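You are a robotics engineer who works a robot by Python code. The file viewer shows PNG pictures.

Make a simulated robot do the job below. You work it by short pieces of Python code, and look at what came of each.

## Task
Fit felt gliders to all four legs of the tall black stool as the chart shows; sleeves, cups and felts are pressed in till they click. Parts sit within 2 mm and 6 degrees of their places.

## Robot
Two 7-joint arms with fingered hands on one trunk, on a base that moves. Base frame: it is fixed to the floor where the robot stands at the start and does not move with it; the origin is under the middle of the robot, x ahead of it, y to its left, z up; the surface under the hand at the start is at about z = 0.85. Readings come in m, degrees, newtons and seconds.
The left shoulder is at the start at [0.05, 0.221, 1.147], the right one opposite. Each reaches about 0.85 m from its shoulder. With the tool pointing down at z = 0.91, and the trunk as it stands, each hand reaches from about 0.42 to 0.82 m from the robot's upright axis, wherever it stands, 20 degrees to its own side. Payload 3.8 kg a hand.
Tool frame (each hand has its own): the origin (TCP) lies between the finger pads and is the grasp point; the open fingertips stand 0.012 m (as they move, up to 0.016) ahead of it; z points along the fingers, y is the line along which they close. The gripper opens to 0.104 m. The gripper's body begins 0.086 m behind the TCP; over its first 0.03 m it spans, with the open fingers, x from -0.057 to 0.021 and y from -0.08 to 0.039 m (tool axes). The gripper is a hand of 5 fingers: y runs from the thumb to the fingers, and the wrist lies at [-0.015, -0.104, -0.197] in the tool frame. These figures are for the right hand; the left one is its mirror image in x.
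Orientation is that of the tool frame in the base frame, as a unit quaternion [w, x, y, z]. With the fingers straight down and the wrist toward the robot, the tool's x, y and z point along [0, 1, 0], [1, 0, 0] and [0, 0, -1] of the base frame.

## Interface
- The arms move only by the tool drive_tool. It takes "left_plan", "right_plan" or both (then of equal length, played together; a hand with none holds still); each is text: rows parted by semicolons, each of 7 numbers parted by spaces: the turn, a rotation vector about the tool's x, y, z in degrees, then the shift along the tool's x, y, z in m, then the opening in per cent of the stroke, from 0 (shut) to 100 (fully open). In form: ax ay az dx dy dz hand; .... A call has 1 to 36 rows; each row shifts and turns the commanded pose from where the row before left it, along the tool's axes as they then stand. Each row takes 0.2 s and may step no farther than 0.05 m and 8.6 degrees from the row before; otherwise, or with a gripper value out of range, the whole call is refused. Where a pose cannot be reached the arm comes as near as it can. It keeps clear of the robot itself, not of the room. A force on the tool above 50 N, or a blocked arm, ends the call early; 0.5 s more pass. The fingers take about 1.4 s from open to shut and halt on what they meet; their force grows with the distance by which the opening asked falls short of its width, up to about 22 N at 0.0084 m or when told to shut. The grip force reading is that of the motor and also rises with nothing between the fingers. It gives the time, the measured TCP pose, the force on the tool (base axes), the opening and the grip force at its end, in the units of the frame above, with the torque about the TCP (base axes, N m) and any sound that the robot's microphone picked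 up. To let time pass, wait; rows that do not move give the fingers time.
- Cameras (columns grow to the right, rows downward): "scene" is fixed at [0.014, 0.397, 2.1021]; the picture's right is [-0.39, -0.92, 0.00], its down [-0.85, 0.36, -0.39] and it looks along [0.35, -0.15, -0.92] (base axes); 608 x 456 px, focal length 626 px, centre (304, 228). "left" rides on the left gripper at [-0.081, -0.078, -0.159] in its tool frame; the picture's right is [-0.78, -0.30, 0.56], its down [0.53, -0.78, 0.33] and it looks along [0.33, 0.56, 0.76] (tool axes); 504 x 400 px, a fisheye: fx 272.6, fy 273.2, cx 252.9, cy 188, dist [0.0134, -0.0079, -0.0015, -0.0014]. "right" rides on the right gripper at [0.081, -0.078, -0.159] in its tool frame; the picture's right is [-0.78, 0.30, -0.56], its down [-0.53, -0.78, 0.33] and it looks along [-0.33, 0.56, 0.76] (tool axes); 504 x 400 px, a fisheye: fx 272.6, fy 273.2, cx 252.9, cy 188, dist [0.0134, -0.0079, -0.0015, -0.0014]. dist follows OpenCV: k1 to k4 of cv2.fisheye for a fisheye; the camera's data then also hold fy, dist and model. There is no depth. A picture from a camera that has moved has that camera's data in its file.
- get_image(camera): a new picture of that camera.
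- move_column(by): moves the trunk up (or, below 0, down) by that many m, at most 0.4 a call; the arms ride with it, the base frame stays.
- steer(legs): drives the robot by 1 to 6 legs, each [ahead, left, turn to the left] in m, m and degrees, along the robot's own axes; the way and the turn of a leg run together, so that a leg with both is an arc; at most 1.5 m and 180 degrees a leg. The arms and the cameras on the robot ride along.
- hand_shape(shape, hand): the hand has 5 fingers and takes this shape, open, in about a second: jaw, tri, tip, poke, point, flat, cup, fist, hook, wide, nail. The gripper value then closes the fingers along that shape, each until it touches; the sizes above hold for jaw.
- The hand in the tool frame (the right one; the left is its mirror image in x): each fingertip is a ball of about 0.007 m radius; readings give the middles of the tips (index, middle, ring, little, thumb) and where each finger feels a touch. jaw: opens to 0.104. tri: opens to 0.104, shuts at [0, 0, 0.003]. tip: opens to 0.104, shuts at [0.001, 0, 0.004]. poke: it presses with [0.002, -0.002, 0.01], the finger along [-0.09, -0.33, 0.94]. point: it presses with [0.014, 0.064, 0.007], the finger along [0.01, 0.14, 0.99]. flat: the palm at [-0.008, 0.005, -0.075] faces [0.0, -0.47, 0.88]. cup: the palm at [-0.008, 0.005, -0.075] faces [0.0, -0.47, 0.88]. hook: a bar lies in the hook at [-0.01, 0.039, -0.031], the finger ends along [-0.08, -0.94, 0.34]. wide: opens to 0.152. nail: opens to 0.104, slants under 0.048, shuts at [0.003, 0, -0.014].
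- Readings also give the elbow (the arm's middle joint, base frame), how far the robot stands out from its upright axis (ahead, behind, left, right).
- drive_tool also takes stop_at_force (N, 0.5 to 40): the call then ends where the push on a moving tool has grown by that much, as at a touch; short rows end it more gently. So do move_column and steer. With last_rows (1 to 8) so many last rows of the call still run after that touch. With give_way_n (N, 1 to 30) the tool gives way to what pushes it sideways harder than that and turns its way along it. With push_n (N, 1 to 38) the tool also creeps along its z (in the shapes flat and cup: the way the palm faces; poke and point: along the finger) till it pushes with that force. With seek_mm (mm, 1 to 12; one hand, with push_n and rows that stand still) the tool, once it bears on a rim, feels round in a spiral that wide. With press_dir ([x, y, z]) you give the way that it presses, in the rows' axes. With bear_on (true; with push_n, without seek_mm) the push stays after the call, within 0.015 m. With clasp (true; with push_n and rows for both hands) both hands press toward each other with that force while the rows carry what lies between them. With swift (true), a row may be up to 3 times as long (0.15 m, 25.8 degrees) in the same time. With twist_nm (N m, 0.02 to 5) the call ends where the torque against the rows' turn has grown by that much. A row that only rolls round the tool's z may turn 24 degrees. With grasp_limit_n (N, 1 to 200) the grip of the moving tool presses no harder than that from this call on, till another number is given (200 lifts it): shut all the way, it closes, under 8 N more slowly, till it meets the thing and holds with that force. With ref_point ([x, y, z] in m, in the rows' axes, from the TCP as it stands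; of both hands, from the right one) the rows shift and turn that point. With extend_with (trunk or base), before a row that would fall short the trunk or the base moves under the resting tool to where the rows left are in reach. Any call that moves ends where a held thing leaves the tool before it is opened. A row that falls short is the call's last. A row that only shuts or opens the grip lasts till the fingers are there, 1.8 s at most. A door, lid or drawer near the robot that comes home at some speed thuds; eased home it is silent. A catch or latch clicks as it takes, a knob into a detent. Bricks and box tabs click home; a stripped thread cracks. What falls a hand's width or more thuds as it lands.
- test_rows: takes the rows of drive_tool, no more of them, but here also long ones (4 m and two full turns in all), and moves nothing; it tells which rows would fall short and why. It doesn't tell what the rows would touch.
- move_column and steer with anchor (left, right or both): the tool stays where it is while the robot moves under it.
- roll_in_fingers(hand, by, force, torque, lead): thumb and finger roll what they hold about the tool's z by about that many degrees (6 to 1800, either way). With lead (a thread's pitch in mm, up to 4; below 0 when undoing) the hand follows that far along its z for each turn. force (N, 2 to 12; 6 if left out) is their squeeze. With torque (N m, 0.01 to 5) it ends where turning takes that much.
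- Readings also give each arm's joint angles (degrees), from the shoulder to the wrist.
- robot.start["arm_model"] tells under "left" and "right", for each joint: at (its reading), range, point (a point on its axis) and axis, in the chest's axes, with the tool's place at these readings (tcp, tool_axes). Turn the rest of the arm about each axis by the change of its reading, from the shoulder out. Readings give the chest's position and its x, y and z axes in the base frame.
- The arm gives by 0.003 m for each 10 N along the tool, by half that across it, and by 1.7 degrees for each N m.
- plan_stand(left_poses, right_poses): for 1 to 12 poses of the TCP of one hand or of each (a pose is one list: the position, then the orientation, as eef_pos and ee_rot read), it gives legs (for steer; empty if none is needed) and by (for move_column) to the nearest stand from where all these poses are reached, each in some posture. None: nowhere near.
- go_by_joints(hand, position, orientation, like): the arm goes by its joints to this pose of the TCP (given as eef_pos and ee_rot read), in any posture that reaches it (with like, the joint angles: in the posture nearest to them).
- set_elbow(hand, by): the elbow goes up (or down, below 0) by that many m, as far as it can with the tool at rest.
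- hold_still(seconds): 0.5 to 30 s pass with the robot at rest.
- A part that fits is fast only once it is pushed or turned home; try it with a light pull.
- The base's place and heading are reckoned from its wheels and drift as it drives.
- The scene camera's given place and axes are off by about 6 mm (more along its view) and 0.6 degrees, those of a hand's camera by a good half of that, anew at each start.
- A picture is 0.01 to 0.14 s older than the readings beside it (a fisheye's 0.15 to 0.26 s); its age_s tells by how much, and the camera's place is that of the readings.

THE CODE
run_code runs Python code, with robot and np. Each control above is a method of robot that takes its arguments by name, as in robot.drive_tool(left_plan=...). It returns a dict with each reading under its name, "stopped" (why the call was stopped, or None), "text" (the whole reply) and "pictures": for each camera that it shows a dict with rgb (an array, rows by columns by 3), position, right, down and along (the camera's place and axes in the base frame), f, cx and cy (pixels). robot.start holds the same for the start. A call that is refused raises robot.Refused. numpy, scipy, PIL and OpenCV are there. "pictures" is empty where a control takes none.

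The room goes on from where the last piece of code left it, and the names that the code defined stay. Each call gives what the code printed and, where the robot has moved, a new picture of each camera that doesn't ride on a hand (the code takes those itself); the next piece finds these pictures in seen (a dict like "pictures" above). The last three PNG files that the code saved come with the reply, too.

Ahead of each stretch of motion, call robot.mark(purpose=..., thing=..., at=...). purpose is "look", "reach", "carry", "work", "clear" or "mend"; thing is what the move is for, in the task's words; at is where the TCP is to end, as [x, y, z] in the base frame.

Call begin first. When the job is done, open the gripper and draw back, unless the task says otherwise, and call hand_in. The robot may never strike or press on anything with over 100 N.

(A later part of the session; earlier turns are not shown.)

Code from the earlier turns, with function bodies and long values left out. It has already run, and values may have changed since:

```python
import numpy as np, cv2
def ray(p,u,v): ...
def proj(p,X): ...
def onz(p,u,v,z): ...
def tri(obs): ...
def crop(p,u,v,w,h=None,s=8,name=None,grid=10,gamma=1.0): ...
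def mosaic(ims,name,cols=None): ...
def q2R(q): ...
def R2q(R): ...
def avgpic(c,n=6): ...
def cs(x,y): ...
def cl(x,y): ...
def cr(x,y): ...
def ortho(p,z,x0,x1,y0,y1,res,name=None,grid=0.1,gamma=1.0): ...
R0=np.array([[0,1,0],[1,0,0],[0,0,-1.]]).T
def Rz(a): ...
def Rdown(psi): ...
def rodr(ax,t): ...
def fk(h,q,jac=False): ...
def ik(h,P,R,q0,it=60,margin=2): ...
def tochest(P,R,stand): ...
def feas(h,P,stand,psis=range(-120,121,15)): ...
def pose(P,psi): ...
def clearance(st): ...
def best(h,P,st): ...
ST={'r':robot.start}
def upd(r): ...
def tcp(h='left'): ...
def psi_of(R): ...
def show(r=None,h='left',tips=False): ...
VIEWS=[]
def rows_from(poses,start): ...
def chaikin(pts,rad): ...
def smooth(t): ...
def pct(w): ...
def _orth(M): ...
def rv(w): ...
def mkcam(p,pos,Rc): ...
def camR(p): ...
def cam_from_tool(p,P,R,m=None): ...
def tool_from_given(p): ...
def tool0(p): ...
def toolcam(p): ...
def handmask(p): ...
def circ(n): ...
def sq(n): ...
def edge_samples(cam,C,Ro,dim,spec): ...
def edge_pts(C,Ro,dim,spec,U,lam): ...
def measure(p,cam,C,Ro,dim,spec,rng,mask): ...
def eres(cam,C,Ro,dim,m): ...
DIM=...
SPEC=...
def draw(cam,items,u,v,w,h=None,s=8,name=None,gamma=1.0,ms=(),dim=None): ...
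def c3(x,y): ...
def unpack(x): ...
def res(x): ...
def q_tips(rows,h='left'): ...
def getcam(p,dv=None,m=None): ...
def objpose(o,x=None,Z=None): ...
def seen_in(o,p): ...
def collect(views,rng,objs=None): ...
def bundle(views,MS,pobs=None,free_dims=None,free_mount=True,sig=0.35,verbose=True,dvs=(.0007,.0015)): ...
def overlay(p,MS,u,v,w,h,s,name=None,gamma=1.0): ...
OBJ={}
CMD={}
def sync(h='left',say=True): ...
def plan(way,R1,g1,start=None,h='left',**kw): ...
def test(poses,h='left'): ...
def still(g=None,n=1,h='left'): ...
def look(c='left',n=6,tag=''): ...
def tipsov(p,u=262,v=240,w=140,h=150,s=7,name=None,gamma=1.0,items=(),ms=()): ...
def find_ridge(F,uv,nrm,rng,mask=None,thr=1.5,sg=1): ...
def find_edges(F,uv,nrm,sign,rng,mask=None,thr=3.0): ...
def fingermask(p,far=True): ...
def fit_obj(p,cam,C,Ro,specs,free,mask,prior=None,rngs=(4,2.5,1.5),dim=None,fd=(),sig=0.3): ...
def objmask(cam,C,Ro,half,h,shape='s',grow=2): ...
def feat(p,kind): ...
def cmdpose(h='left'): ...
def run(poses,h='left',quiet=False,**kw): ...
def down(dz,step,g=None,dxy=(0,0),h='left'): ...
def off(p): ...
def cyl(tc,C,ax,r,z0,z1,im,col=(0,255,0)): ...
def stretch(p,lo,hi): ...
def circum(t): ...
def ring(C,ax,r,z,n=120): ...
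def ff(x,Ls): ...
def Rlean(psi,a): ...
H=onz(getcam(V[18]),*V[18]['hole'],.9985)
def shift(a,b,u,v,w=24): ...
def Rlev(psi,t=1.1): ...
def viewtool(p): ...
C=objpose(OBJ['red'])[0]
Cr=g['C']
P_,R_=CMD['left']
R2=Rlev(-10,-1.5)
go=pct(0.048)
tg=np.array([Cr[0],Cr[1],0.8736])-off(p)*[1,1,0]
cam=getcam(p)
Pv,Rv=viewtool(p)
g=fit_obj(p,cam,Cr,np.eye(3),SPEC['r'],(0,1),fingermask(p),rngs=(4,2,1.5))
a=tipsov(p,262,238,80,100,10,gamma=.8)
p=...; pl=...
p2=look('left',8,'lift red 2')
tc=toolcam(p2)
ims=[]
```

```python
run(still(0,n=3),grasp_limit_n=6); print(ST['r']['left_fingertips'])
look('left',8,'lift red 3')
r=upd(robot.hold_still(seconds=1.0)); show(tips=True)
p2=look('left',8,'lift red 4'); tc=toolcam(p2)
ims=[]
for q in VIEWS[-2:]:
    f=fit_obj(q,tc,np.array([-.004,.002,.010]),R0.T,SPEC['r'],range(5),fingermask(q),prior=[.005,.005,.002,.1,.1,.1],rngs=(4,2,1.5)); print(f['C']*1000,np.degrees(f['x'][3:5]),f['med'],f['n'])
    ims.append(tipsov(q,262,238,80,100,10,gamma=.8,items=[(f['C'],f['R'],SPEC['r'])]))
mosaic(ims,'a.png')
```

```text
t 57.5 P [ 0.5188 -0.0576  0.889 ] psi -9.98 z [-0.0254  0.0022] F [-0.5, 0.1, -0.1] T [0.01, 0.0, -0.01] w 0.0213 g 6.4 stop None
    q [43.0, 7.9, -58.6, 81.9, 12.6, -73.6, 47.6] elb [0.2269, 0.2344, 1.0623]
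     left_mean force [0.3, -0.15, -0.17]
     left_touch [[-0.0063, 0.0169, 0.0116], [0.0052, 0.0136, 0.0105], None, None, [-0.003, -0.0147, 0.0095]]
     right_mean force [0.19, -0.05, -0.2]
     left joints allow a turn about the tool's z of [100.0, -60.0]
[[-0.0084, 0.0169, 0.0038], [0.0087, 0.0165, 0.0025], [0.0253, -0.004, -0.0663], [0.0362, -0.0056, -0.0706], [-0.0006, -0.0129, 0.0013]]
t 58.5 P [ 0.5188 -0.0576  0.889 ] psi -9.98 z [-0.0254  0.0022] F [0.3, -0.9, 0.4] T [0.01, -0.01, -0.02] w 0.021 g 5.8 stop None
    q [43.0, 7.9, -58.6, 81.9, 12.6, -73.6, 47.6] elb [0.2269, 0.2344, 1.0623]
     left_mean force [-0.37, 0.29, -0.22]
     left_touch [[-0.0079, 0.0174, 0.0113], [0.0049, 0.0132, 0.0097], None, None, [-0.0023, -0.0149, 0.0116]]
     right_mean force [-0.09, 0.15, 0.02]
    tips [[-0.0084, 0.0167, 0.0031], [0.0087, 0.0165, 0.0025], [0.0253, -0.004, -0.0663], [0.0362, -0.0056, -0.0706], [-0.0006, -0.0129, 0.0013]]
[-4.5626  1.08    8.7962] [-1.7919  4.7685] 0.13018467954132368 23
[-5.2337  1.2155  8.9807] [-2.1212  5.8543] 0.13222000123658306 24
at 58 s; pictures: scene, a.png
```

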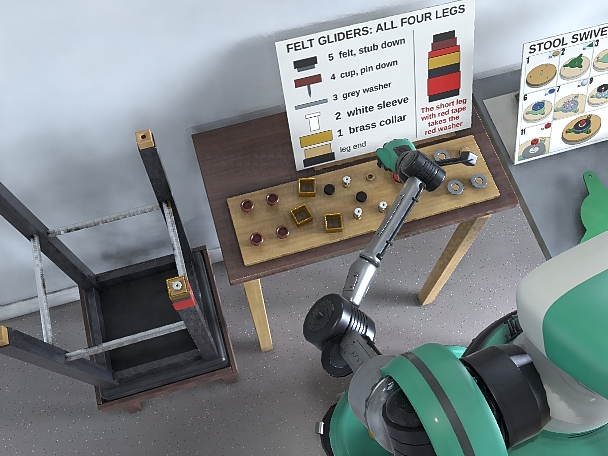

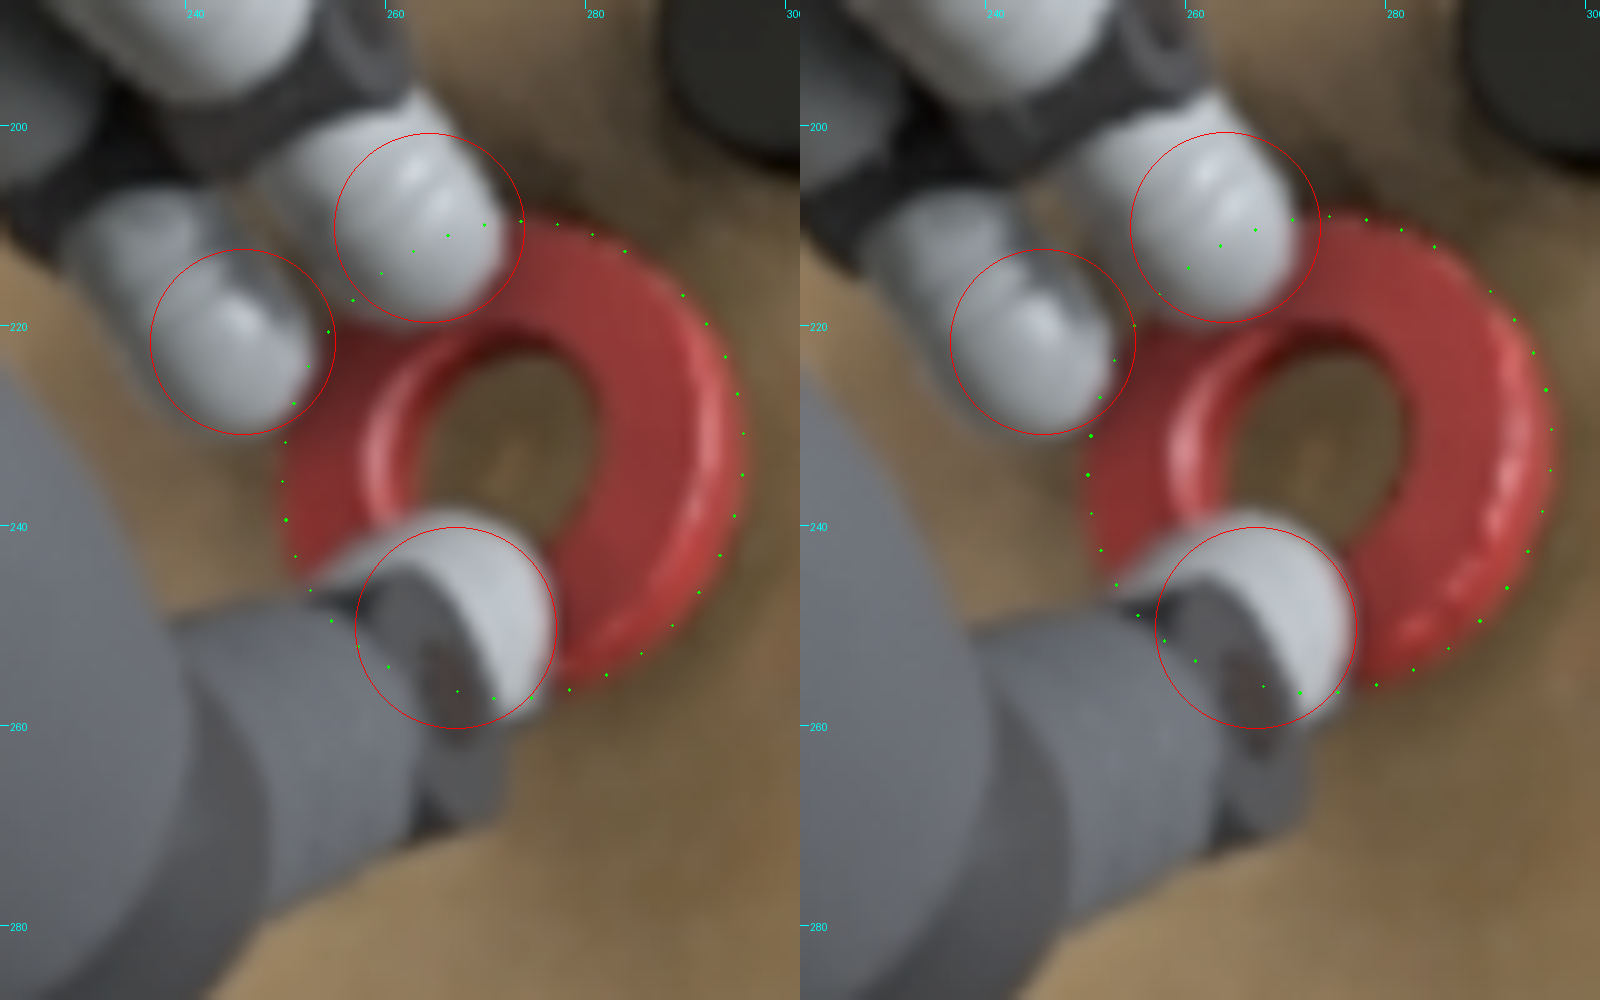

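```python
robot.mark(purpose='mend',thing='red washer',at=[0.518,-0.056,0.877])
print(CMD['left'][0])
run(down(0.0105,0.0035)+[down(0.0105,0.02)[0]])
run(still(pct(0.045)),grasp_limit_n=200,quiet=True)
P_,R_=CMD['left']
run(plan([P_+[-0.001,-0.004,0.036]],Rdown(-10),pct(0.045),v=0.02))
r=upd(robot.hand_shape(shape='nail',hand='left')); ST['g_left']=100; show(tips=True); sync()
p=look('left',8,'nail over red'); cam=getcam(p)
g=fit_obj(p,cam,np.array([.518,-.061,.8693]),np.eye(3),SPEC['r'],(0,1),None,rngs=(6,3,1.5)); print(g['C'],g['med'],g['n'],off(p)*1000)
Pv,Rv=viewtool(p); tipsov(p,270,240,150,190,6,'a.png',items=[(Rv.T@(g['C']-Pv),Rv.T,SPEC['r'])])
```

```text
[ 0.5181 -0.0562  0.8876]
t 59.4 P [ 0.5188 -0.0568  0.88  ] psi -9.98 z [-0.0195  0.0045] F [1.0, -0.4, 4.1] T [-0.03, -0.06, -0.02] w 0.0206 g 5.9 stop None
    q [42.4, 7.7, -58.9, 80.8, 12.0, -72.1, 47.8] elb [0.2217, 0.2348, 1.0589]
     left_touch [[-0.0073, 0.0164, 0.0098], [0.0058, 0.0129, 0.0107], None, None, [-0.0011, -0.0145, 0.0116]]
     left joints allow a turn about the tool's z of [100.0, -60.0]
t 62.0 P [ 0.5179 -0.0611  0.9126] psi -9.98 z [0.0018 0.0041] F [-1.1, 0.9, 0.3] T [0.0, 0.01, -0.01] w 0.0449 g 0.0 stop None
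    q [43.6, 7.8, -57.9, 85.4, 11.8, -76.6, 47.9] elb [0.2246, 0.2354, 1.0645]
     left joints allow a turn about the tool's z of [110.0, -60.0]
t 62.9 P [ 0.5181 -0.061   0.9124] psi -9.98 z [-0.001   0.0043] F [-0.1, 0.1, 0.9] T [0.01, 0.01, 0.01] w 0.1004 g 0.0 stop None
    q [43.6, 7.8, -57.9, 85.3, 11.9, -76.6, 47.8] elb [0.2252, 0.2362, 1.0635]
    tips [[-0.0001, 0.0548, 0.0034], [0.0086, -0.0028, -0.0435], [0.0245, -0.0067, -0.0545], [0.0364, -0.0082, -0.0608], [0.0011, -0.0587, 0.0026]]
   sync d [ 0.06 -0.15  0.02] [-0. -0. -0.]
[ 0.5196 -0.0624  0.8693] 0.24551044687723506 36 [-0.2366 -0.4504 -1.1561]
at 63 s; pictures: scene, a.png
```

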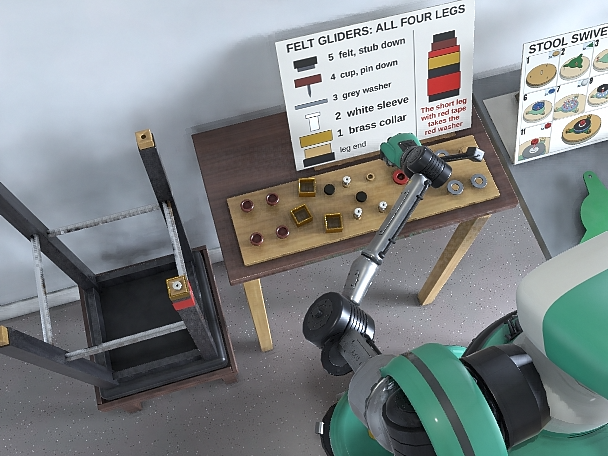

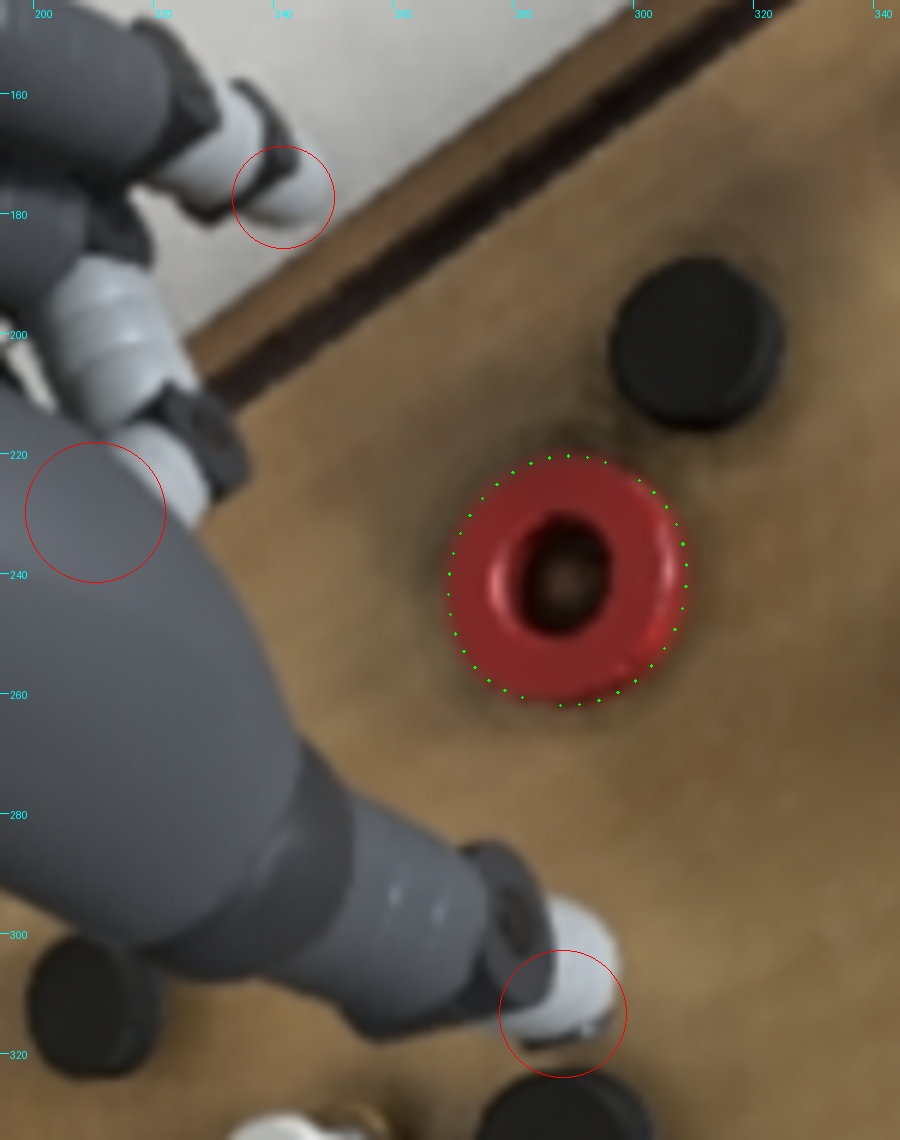

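```python
Cr=g['C']; P_,R_=CMD['left']; go=pct(0.045)
robot.mark(purpose='reach',thing='red washer',at=[Cr[0],Cr[1],0.866])
tg=np.array([Cr[0],Cr[1],0.884])-R_@[0.001,0,0]
pl=[(P_,R_,70),(P_*.8+tg*.2,R_,go),(P_*.5+tg*.5,R_,go),(P_*.2+tg*.8,R_,go),(P_*.05+tg*.95,R_,go),(tg,R_,go),(tg,R_,go)]
run(pl); print(ST['r']['left_fingertips'])
p=look('left',8,'nail near red'); cam=getcam(p)
g=fit_obj(p,cam,Cr,np.eye(3),SPEC['r'],(0,1),fingermask(p),rngs=(4,2,1.5)); Pv,Rv=viewtool(p); print(g['C'],g['med'],g['n'],off(p)*1000,'in tool',Rv.T@(g['C']-Pv)*1000)
tipsov(p,260,240,110,130,8,'a.png',items=[(Rv.T@(g['C']-Pv),Rv.T,SPEC['r'])],gamma=.8)
```

```text
t 65.6 P [ 0.5202 -0.0631  0.8853] psi -9.98 z [-0.001   0.0043] F [-0.4, 0.7, 0.5] T [-0.03, -0.01, -0.03] w 0.0454 g 0.1 stop None
    q [42.3, 6.8, -58.8, 81.0, 10.3, -72.3, 48.3] elb [0.2216, 0.2308, 1.0623]
     left joints allow a turn about the tool's z of [100.0, -60.0]
[[-0.0012, 0.0298, -0.0141], [0.0095, -0.0045, -0.047], [0.0245, -0.0067, -0.0545], [0.0361, -0.0073, -0.0621], [-0.0015, -0.0299, -0.0153]]
[ 0.5192 -0.0627  0.8693] 0.17583916274989514 32 [-0.4098 -0.0833 -0.3043] in tool [ 0.7788  0.1095 14.3983]
at 66 s; pictures: scene, a.png
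```

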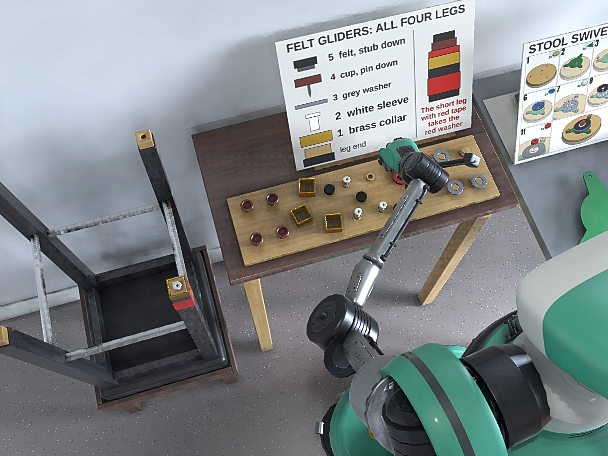

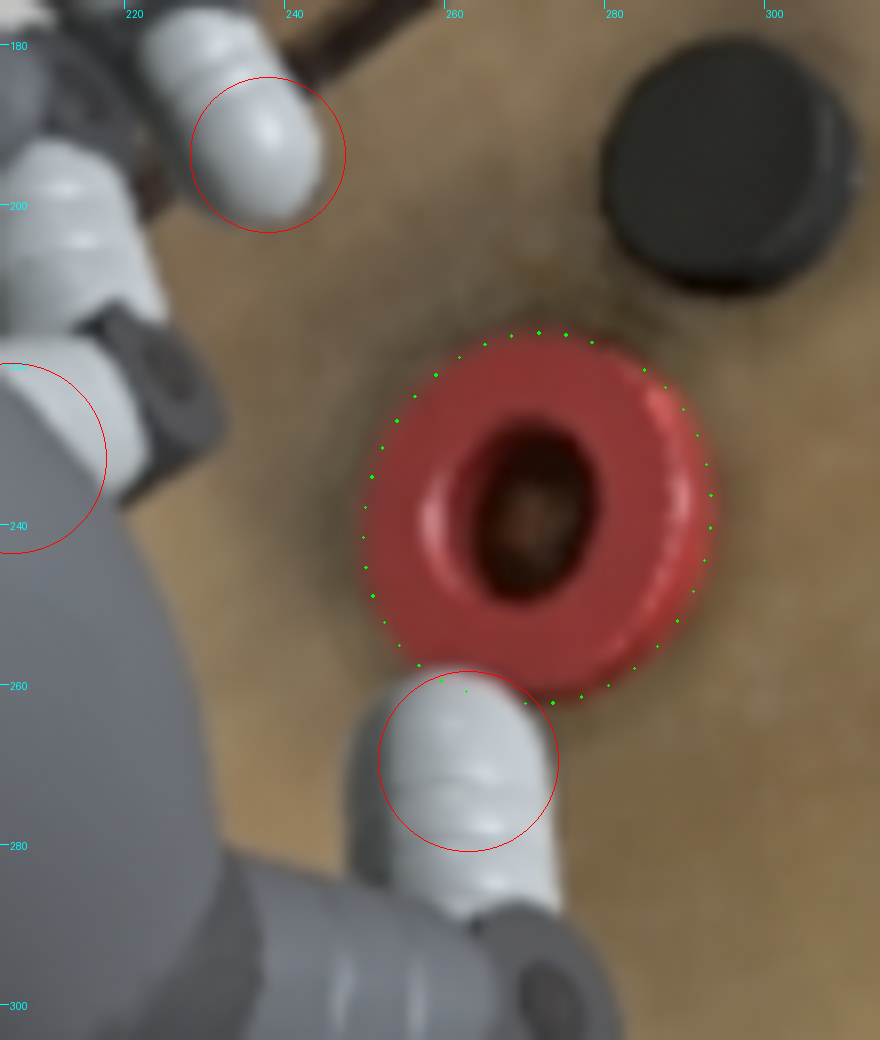

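```python
P_,R_=CMD['left']; d=R_@[.0017,0,0]
pl=plan([P_+d+[0,0,-.022]],R_,go,v=0.01); run(pl,quiet=True)
run(down(0.012,0.002),stop_at_force=3); print(ST['r']['left_fingertips'])
p=look('left',8,'nail at red'); a=tipsov(p,250,236,90,110,9,gamma=.8)
run(still(0,n=8),push_n=3,grasp_limit_n=6); print(ST['r']['left_fingertips'])
p=look('left',8,'nail grip red'); b=tipsov(p,250,236,90,110,9,gamma=.8); mosaic([a,b],'a.png')
```

```text
t 68.2 P [ 0.5195 -0.0621  0.8558] psi -9.98 z [0.0002 0.0028] F [0.4, -0.3, 0.5] T [-0.01, -0.06, 0.04] w 0.0447 g 0.1 stop stopped in row 5 (left hand): the force on the tool changed by as much as was asked; the commanded pose now lies on the row's line, as far along as the tool got
    q [40.7, 6.4, -59.5, 77.6, 8.7, -68.2, 48.8] elb [0.2151, 0.2282, 1.0544]
     left_touch [[-0.0056, 0.0255, -0.006], None, None, None, None]
     left joints allow a turn about the tool's z of [100.0, -50.0]
     stopped in row 5 (left hand) the force on the tool changed by as much as was asked; the commanded pose now lies on the row's line, as far along as the tool got
   sync d [0.09 0.19 5.88] [0.   0.   0.02]
   cmd [ 0.5198 -0.0616  0.8559]
[[-0.001, 0.0284, -0.0136], [0.0095, -0.0045, -0.047], [0.0245, -0.0067, -0.0545], [0.0361, -0.0073, -0.0621], [-0.0007, -0.0313, -0.0155]]
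t 71.1 P [ 0.5196 -0.0623  0.8553] psi -9.98 z [0.0031 0.0026] F [-0.1, 1.4, 2.4] T [-0.01, -0.06, 0.02] w 0.0279 g 6.4 stop None
    q [40.6, 6.4, -59.5, 77.4, 8.6, -68.0, 48.9] elb [0.2169, 0.2267, 1.0537]
     left_mean force [-0.21, 0.57, 3.24]
     left_touch [[-0.0001, 0.0158, -0.0102], None, None, None, [-0.0044, -0.0179, -0.0133]]
     right_mean force [0.23, -0.04, -0.08]
     left joints allow a turn about the tool's z of [100.0, -50.0]
   sync d [ 0.05 -0.45 -1.5 ] [ 0.    0.   -0.02]
   cmd [ 0.5198 -0.062   0.8544]
[[-0.0019, 0.0213, -0.0145], [0.0089, -0.0029, -0.0593], [0.0256, -0.0052, -0.066], [0.0378, -0.0047, -0.0699], [-0.003, -0.0232, -0.0153]]
at 71 s; pictures: scene, a.png
```

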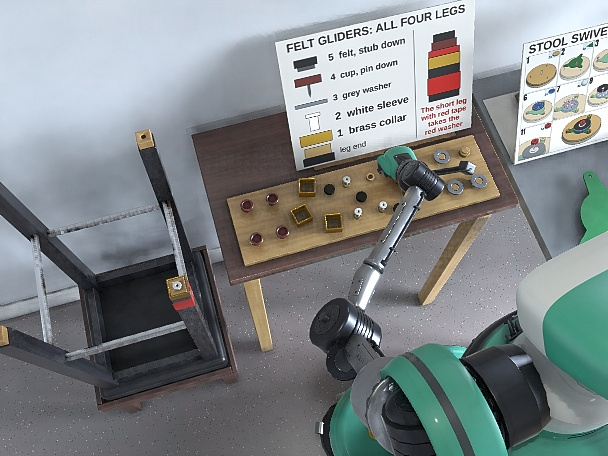

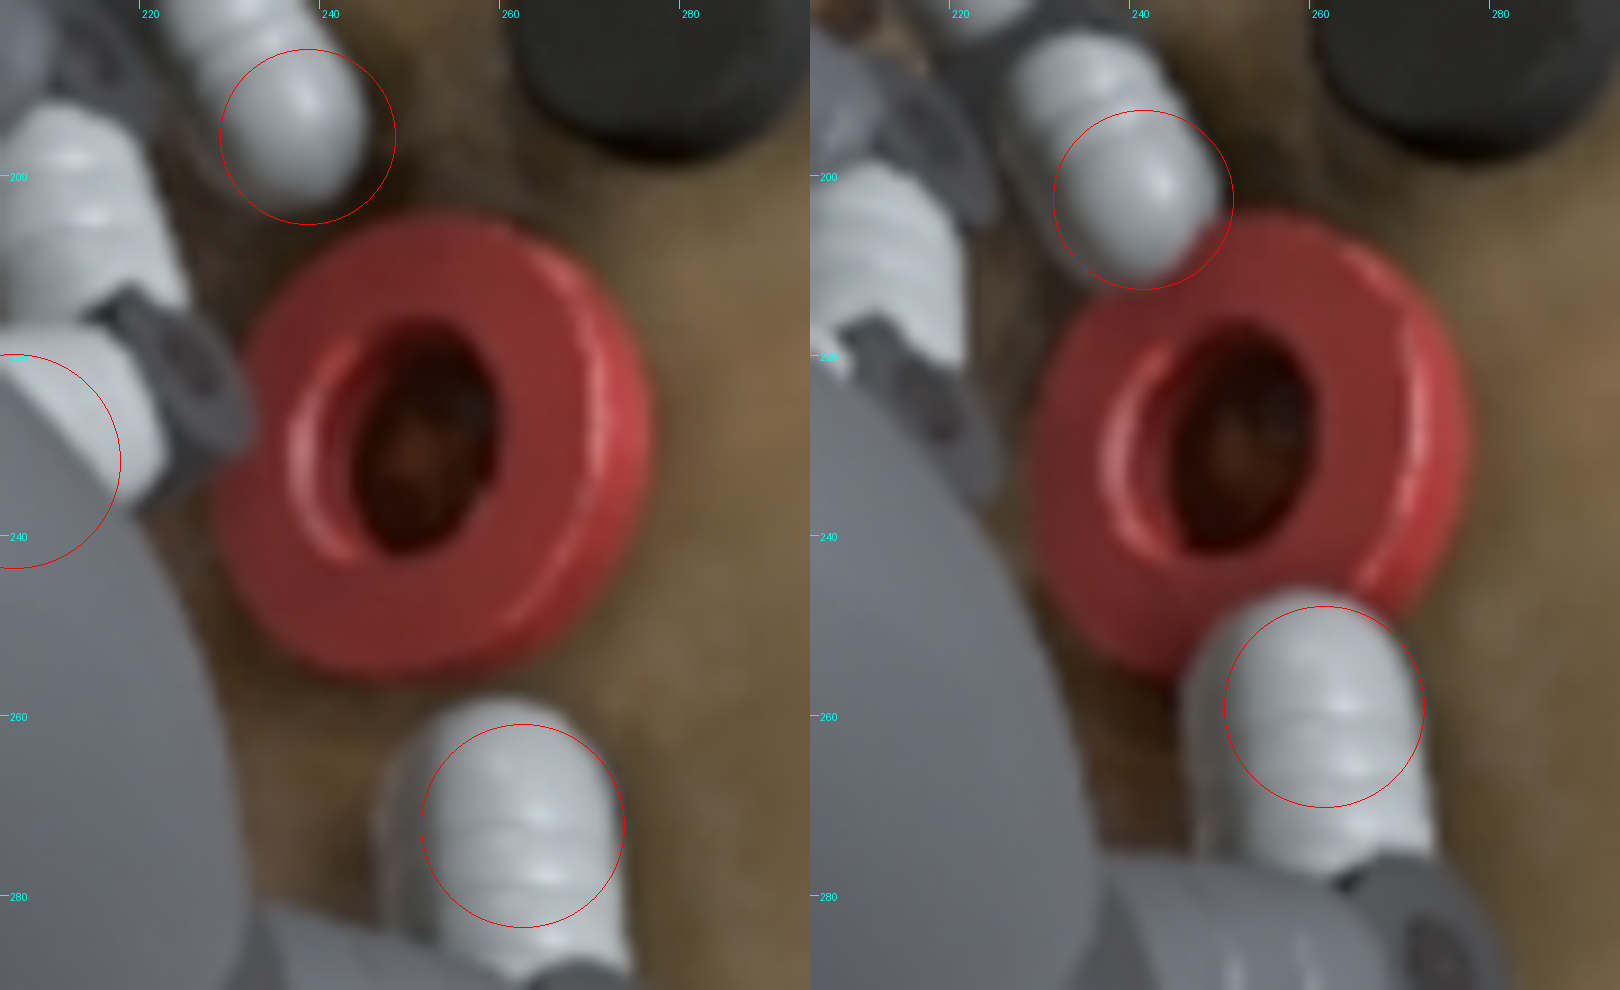

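```python
robot.mark(purpose='carry',thing='red washer',at=[0.4275,0.466,0.993])
def inhand(q,spec,C0,free=range(5),prior=[.005,.005,.002,.1,.1,.1],mask=None,R=None):
    return fit_obj(q,toolcam(q),np.array(C0,float),R0.T if R is None else R,spec,free,tipmask(q) if mask is None else mask,prior=prior,rngs=(4,2,1.5))
def tipmask(q,r=12):
    m=fingermask(q,False) if ST['r']['left_shape']!='nail' else np.zeros(q['rgb'].shape[:2],np.uint8); uv=proj(toolcam(q),q['tips'])
    for k,b in ((0,(-15,-25)),(4,(3,30))): cv2.line(m,tuple(uv[k].round().astype(int).tolist()),tuple((uv[k]+b).round().astype(int).tolist()),1,2*r+4*(k==4))
    if ST['r']['left_shape']=='tri': cv2.line(m,tuple(uv[1].round().astype(int).tolist()),tuple((uv[1]+(-15,-25)).round().astype(int).tolist()),1,2*r)
    return m
f0=inhand(VIEWS[-1],SPEC['r'],[-.001,0,-.013]); print(f0['C']*1000,np.degrees(f0['x'][3:5]))
pl=down(-0.014,0.005); pl+=[pl[-1]]
run(pl); print(ST['r']['left_fingertips'])
look('left',8,'nail lift red')
r=upd(robot.hold_still(seconds=0.8)); show(tips=True)
look('left',8,'nail lift red 2'); ims=[]
for q in VIEWS[-2:]:
    f=inhand(q,SPEC['r'],[-.001,0,-.013]); print(f['C']*1000,np.degrees(f['x'][3:5]),f['med'],f['n'])
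    ims.append(tipsov(q,250,236,90,110,9,gamma=.8,items=[(f['C'],f['R'],SPEC['r'])]))
mosaic(ims,'a.png')
```

```text
[ -1.7331  -1.2087 -15.3292] [-0.7747  1.4285]
t 72.1 P [ 0.5184 -0.0614  0.8688] psi -9.98 z [-0.001   0.0043] F [-0.7, -0.1, -0.4] T [0.01, -0.04, -0.02] w 0.0276 g 5.8 stop None
    q [41.0, 6.7, -59.0, 79.5, 9.2, -70.3, 48.4] elb [0.2142, 0.2285, 1.0566]
     left_touch [[0.0003, 0.0164, -0.0111], None, None, None, [-0.0038, -0.0169, -0.0128]]
     left joints allow a turn about the tool's z of [100.0, -60.0]
[[-0.0019, 0.0211, -0.0132], [0.0089, -0.0029, -0.0593], [0.0256, -0.0052, -0.066], [0.0378, -0.0047, -0.0699], [-0.003, -0.0232, -0.0153]]
t 72.9 P [ 0.5186 -0.0618  0.8691] psi -9.98 z [-0.001   0.0043] F [0.3, -0.4, 0.4] T [-0.03, 0.02, 0.0] w 0.0276 g 6.1 stop None
    q [41.1, 6.6, -59.0, 79.4, 9.2, -70.2, 48.4] elb [0.217, 0.2304, 1.0575]
     left_mean force [0.18, -0.17, -0.15]
     left_touch [[0.0005, 0.0157, -0.0107], None, None, None, [-0.0047, -0.0171, -0.0131]]
     right_mean force [-0.02, -0.07, 0.16]
    tips [[-0.0019, 0.0211, -0.0132], [0.0089, -0.0029, -0.0593], [0.0256, -0.0052, -0.066], [0.0378, -0.0047, -0.0699], [-0.003, -0.0232, -0.0153]]
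[ -1.5054  -0.6814 -14.5439] [0.2853 0.9458] 0.10611184153109553 25
[ -1.5218  -0.6654 -14.5596] [0.5973 1.0387] 0.05413214030963346 25
at 73 s; pictures: scene, a.png
```

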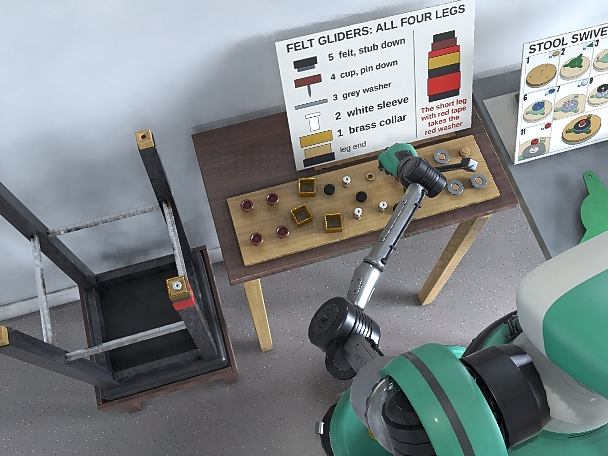

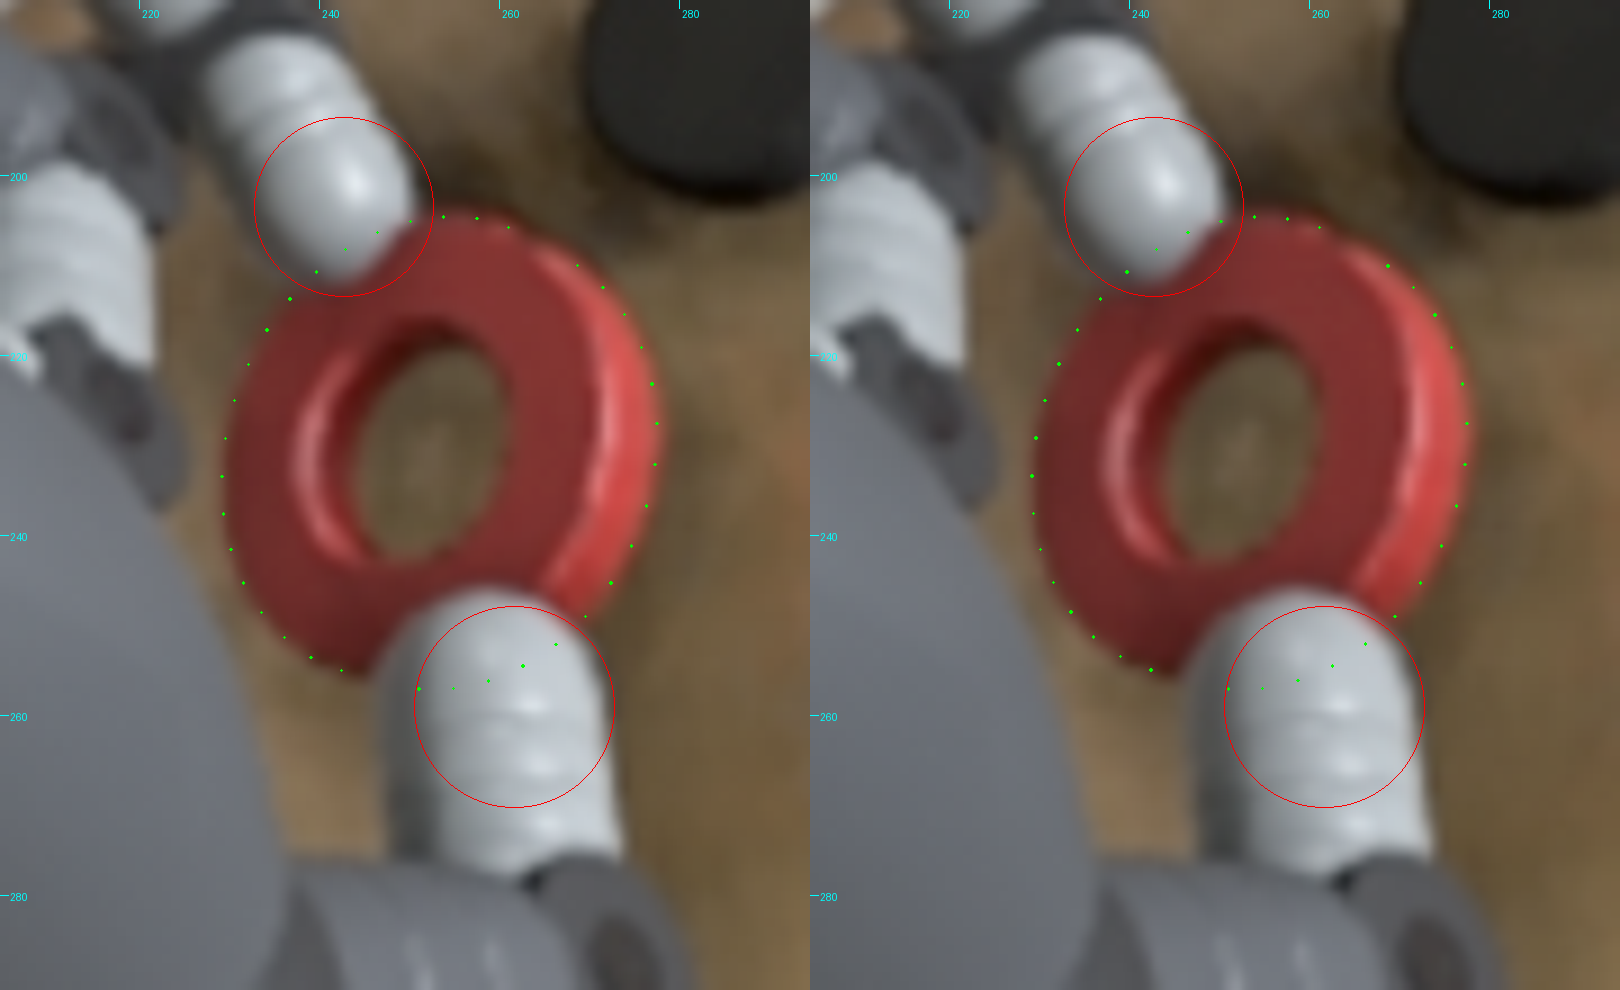

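```python
fw=f; P_=CMD['left'][0]; Rn=Rdown(-8)
tg=np.array([H[0],H[1],0])-Rn@fw['C']; tg[2]=1.0025; tg[:2]-=[0,0.0007]
pl=plan([[P_[0],P_[1],0.98],[0.445,0.36,1.06],[tg[0],tg[1],1.06],tg],Rn,0,rad=[0.07,0.05,0.035]); pl+=[pl[-1]]*2
t=test(pl); print(len(pl),t)
if t.startswith('every'):
    run(pl); print(ST['r']['left_fingertips'])
    p=look('left',10,'red over B'); cam=getcam(p); Pv,Rv=viewtool(p); print(off(p)*1000)
    f=inhand(p,SPEC['r'],fw['C']); print(f['C']*1000,np.degrees(f['x'][3:5]),f['med'],f['n'],Pv+Rv@f['C'])
    im=draw(cam,[(Pv+Rv@f['C'],Rv@f['R'],SPEC['r']),(H-[0,0,.001],Rz(-7),SPEC['k'])],266,236,100,100,10,gamma=.8); cyl(cam,H,[0,0,1],.008,0.0,.004,im,(0,255,255)); im.save('a.png')
```

```text
21 every row is in reach
t 77.2 P [0.4283 0.4645 1.0019] psi -8.11 z [0.0002 0.0028] F [0.1, -0.2, 0.1] T [-0.01, -0.02, 0.0] w 0.0275 g 6.0 stop None
    q [-15.8, 60.0, 26.6, 107.0, 67.7, -66.6, -6.2] elb [0.0038, 0.4808, 1.1366]
     left_mean force [0.07, -0.03, 0.05]
     left_touch [[0.0002, 0.0148, -0.0102], None, None, None, [-0.0029, -0.0171, -0.0124]]
     right_mean force [0.15, -0.24, 0.54]
     left joints allow a turn about the tool's z of [160.0, -170.0]
[[-0.0015, 0.0203, -0.0135], [0.0089, -0.0029, -0.0593], [0.0256, -0.0052, -0.066], [0.0378, -0.0047, -0.0699], [-0.0024, -0.0235, -0.0144]]
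[-0.0688 -1.672  -1.101 ]
[ -1.1508  -1.1961 -14.2441] [-2.2351  1.5426] 0.09780292196725038 24 [0.4269 0.464  1.0156]
at 77 s; pictures: scene, a.png
```

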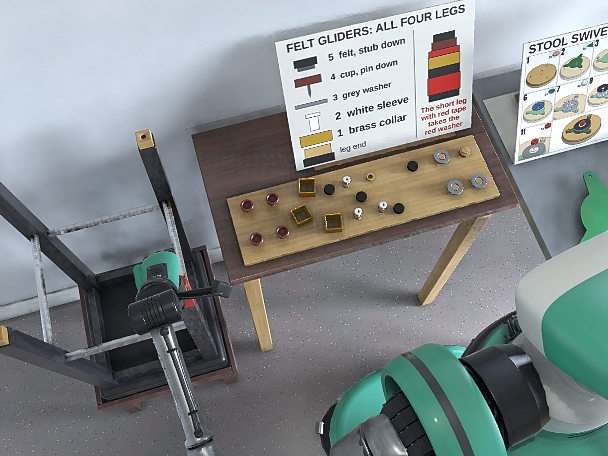

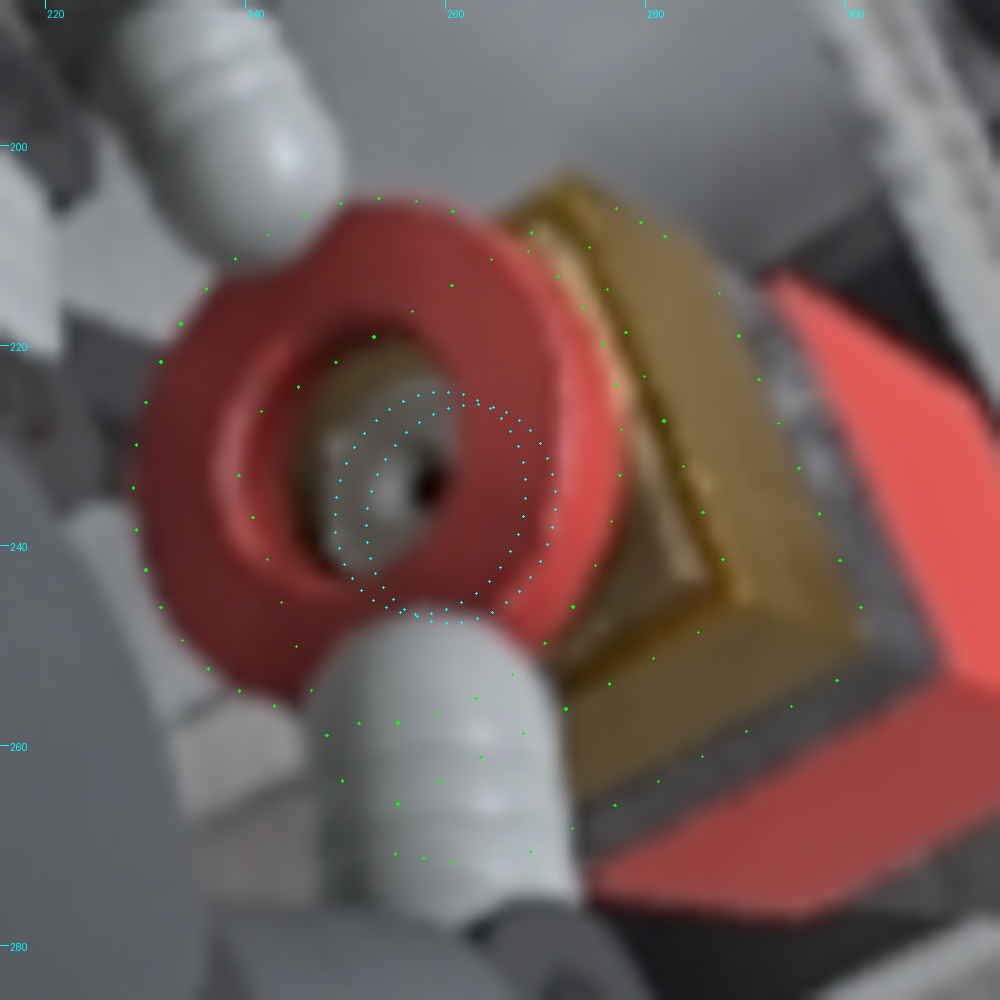

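```python
V={q['id']:q for q in VIEWS}; print([(q['id'],q['tag']) for q in VIEWS[18:]])
DIM.update(zs=-.0045,zh=-.0025,zk=.0015,zb=.020,kw=.0179)
LEGC=[('s','km','zk',None,'yellow',2,'near'),('s','kw','zk','zb','warm',1,'nearbot'),('s','kw','zk','zb','warm',1,'vert')]
HOLE=[('c','tr',None,None,'dark',1,'all')]
SLV=[('c','sr','zs',None,'white',1,'far'),('c','si','zh',None,'dark',1,'all')]
for i in (14,18):
    q=V[i]; cam=getcam(q); h=fit_obj(q,cam,H,Rz(-7),HOLE,(0,1),None,fd=('tr',))
    g=fit_obj(q,cam,h['C'],Rz(-7),LEGC,(5,),fingermask(q),fd=('zk','zb','km','kw'),rngs=(2.5,1.5)); print(i,h['C'],np.degrees(g['x'][5]),{k:round(g['dim'][k]*1000,2) for k in ('zk','zb','km','kw')},g['med'],g['n'])
    g=fit_obj(q,cam,h['C'],Rz(-7),LEGC,(0,1),fingermask(q),rngs=(2.5,1.5)); print('   collar-only',g['C'],g['med'])
q=[v for v in VIEWS if v['tag']=='sleeve done B'][0]; cam=getcam(q)
g=fit_obj(q,cam,H,Rz(-7),LEGC,(0,1),fingermask(q),rngs=(2.5,1.5)); print('collar',g['C'],g['med'])
s=fit_obj(q,cam,g['C'],Rz(-7),SLV,(0,1),fingermask(q),prior=[.0003]*6,fd=('zs','zh','si'),rngs=(2.5,1.5)); print(s['C'],{k:round(s['dim'][k]*1000,2) for k in ('zs','zh','si')},s['med'])
a=draw(cam,[(g['C'],Rz(-7),LEGC),(s['C'],Rz(-7),SLV)],290,243,80,80,10,gamma=.8,dim=s['dim'],ms=g['ms'])
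p=VIEWS[-1]; cam=getcam(p); mk=tipmask(p)|objmask(toolcam(p),f['C'],f['R'],.0178,.007,'c',1)
g=fit_obj(p,cam,H+[.002,0,0],Rz(-7),LEGC,(0,1),mk,rngs=(3,2,1.5)); print('now collar',g['C'],g['med'],g['n'])
s2_=fit_obj(p,cam,g['C'],Rz(-7),SLV[1:],(0,1),None,dim=s['dim'],rngs=(2,1.5)); print('now hole',s2_['C'])
b=draw(cam,[(g['C'],Rz(-7),LEGC+SLV)],270,236,80,80,10,gamma=.8,dim=s['dim'],ms=g['ms']); mosaic([a,b],'a.png')
```

```text
[(18, 'sl over B'), (19, 'sl near B'), (20, 'sl in B'), (21, 'sl loose B'), (22, 'sl loose B'), (23, 'press hover B'), (24, 'pressed B'), (25, 'sleeve done B'), (26, 'after sl B'), (27, 'over red'), (28, 'touch tray red'), (29, 'grip red'), (30, 'lift red'), (31, 'at red 2'), (32, 'grip red 2'), (33, 'lift red'), (34, 'lift red 2'), (35, 'lift red 3'), (36, 'lift red 4'), (37, 'nail over red'), (38, 'nail near red'), (39, 'nail at red'), (40, 'nail grip red'), (41, 'nail lift red'), (42, 'nail lift red 2'), (43, 'red over B')]
14 [0.4277 0.4661 0.9985] -1.0404595289155512 {'zk': np.float64(1.81), 'zb': np.float64(19.85), 'km': np.float64(17.19), 'kw': np.float64(18.11)} 0.07350392461710199 28
   collar-only [0.4274 0.4657 0.9985] 0.21444363096399333
18 [0.4278 0.466  0.9985] -0.45203806229005455 {'zk': np.float64(1.46), 'zb': np.float64(19.47), 'km': np.float64(16.69), 'kw': np.float64(18.14)} 0.08047779829500676 19
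   collar-only [0.4279 0.4665 0.9985] 0.10790379313941445
collar [0.4281 0.4673 0.9985] 0.06540540010244203
[0.4282 0.4667 0.9985] {'zs': np.float64(-4.65), 'zh': np.float64(-3.45), 'si': np.float64(1.65)} 0.1262945868680258
now collar [0.428  0.4653 0.9985] 0.37459893704137875 27
now hole [0.4288 0.4655 0.9985]
at 77 s; pictures: a.png
```

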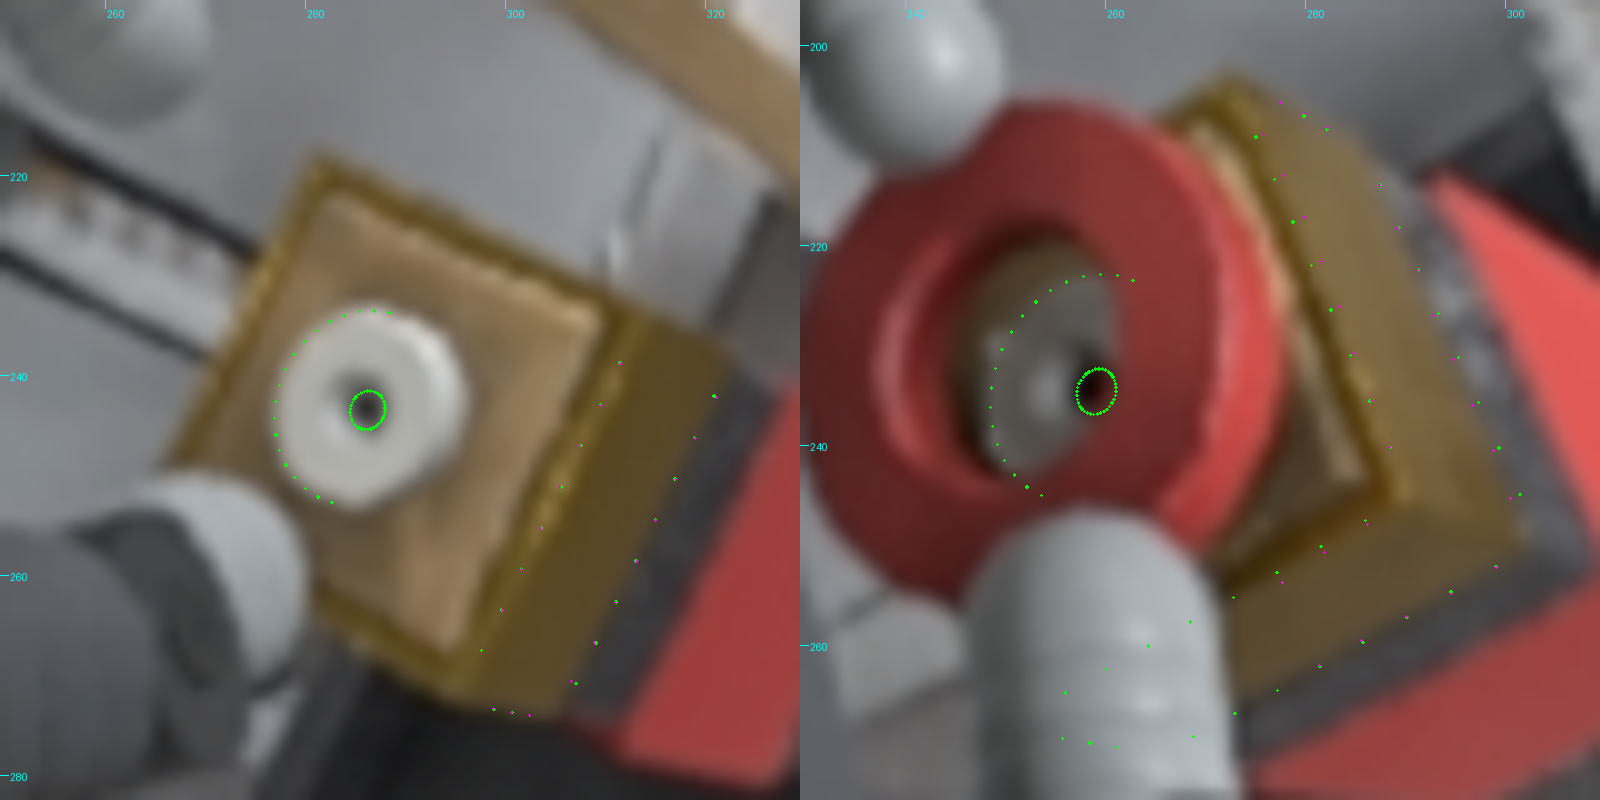

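```python
DIM.update(zs=-.0046,zh=-.0034,zk=.0016,zb=.0197,kw=.0181,tr=.0049); DIM['km2']=.0170
LEGC[0]=('s','km2','zk',None,'yellow',2,'near')
robot.mark(purpose='work',thing='red washer',at=[0.430,0.4668,0.992])
z0=CMD['left'][0][2]
run(down(0.014,0.002,dxy=(0.0017,0.0015)),stop_at_force=4.5); print('sank',z0-CMD['left'][0][2])
p=look('left',8,'red on B'); cam=getcam(p); Pv,Rv=viewtool(p); print(off(p)*1000)
f=inhand(p,SPEC['r'],f['C']); print(f['C']*1000,np.degrees(f['x'][3:5]),f['med'],f['n'],Pv+Rv@f['C'])
mk=tipmask(p)|objmask(toolcam(p),f['C'],f['R'],.0178,.007,'c',1); g=fit_obj(p,cam,g['C'],Rz(-7.7),LEGC,(0,1),mk,rngs=(3,2,1.5)); print('leg',g['C'],g['med'],g['n'])
draw(cam,[(g['C'],Rz(-7.7),LEGC+SLV)],260,236,90,90,11,'a.png',gamma=.8)
```

```text
t 78.9 P [0.4305 0.4674 0.9893] psi -8.11 z [0.0017 0.0041] F [0.2, 0.2, 3.1] T [-0.02, -0.02, -0.02] w 0.028 g 6.5 stop None
    q [-15.4, 59.6, 25.0, 105.6, 67.3, -65.0, -7.2] elb [0.0059, 0.4781, 1.1352]
     left_touch [[-0.0002, 0.0162, -0.0099], None, None, None, [-0.0029, -0.0168, -0.0121]]
     left joints allow a turn about the tool's z of [160.0, -170.0]
sank 0.014000000000000012
[ 0.2757 -0.7073  0.5018]
[ -1.4712  -1.005  -14.8324] [0.7901 1.5978] 0.1474877075162701 24 [0.429  0.4661 1.0038]
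leg [0.4276 0.4649 0.9985] 0.17876326954274405 24
at 79 s; pictures: scene, a.png
```

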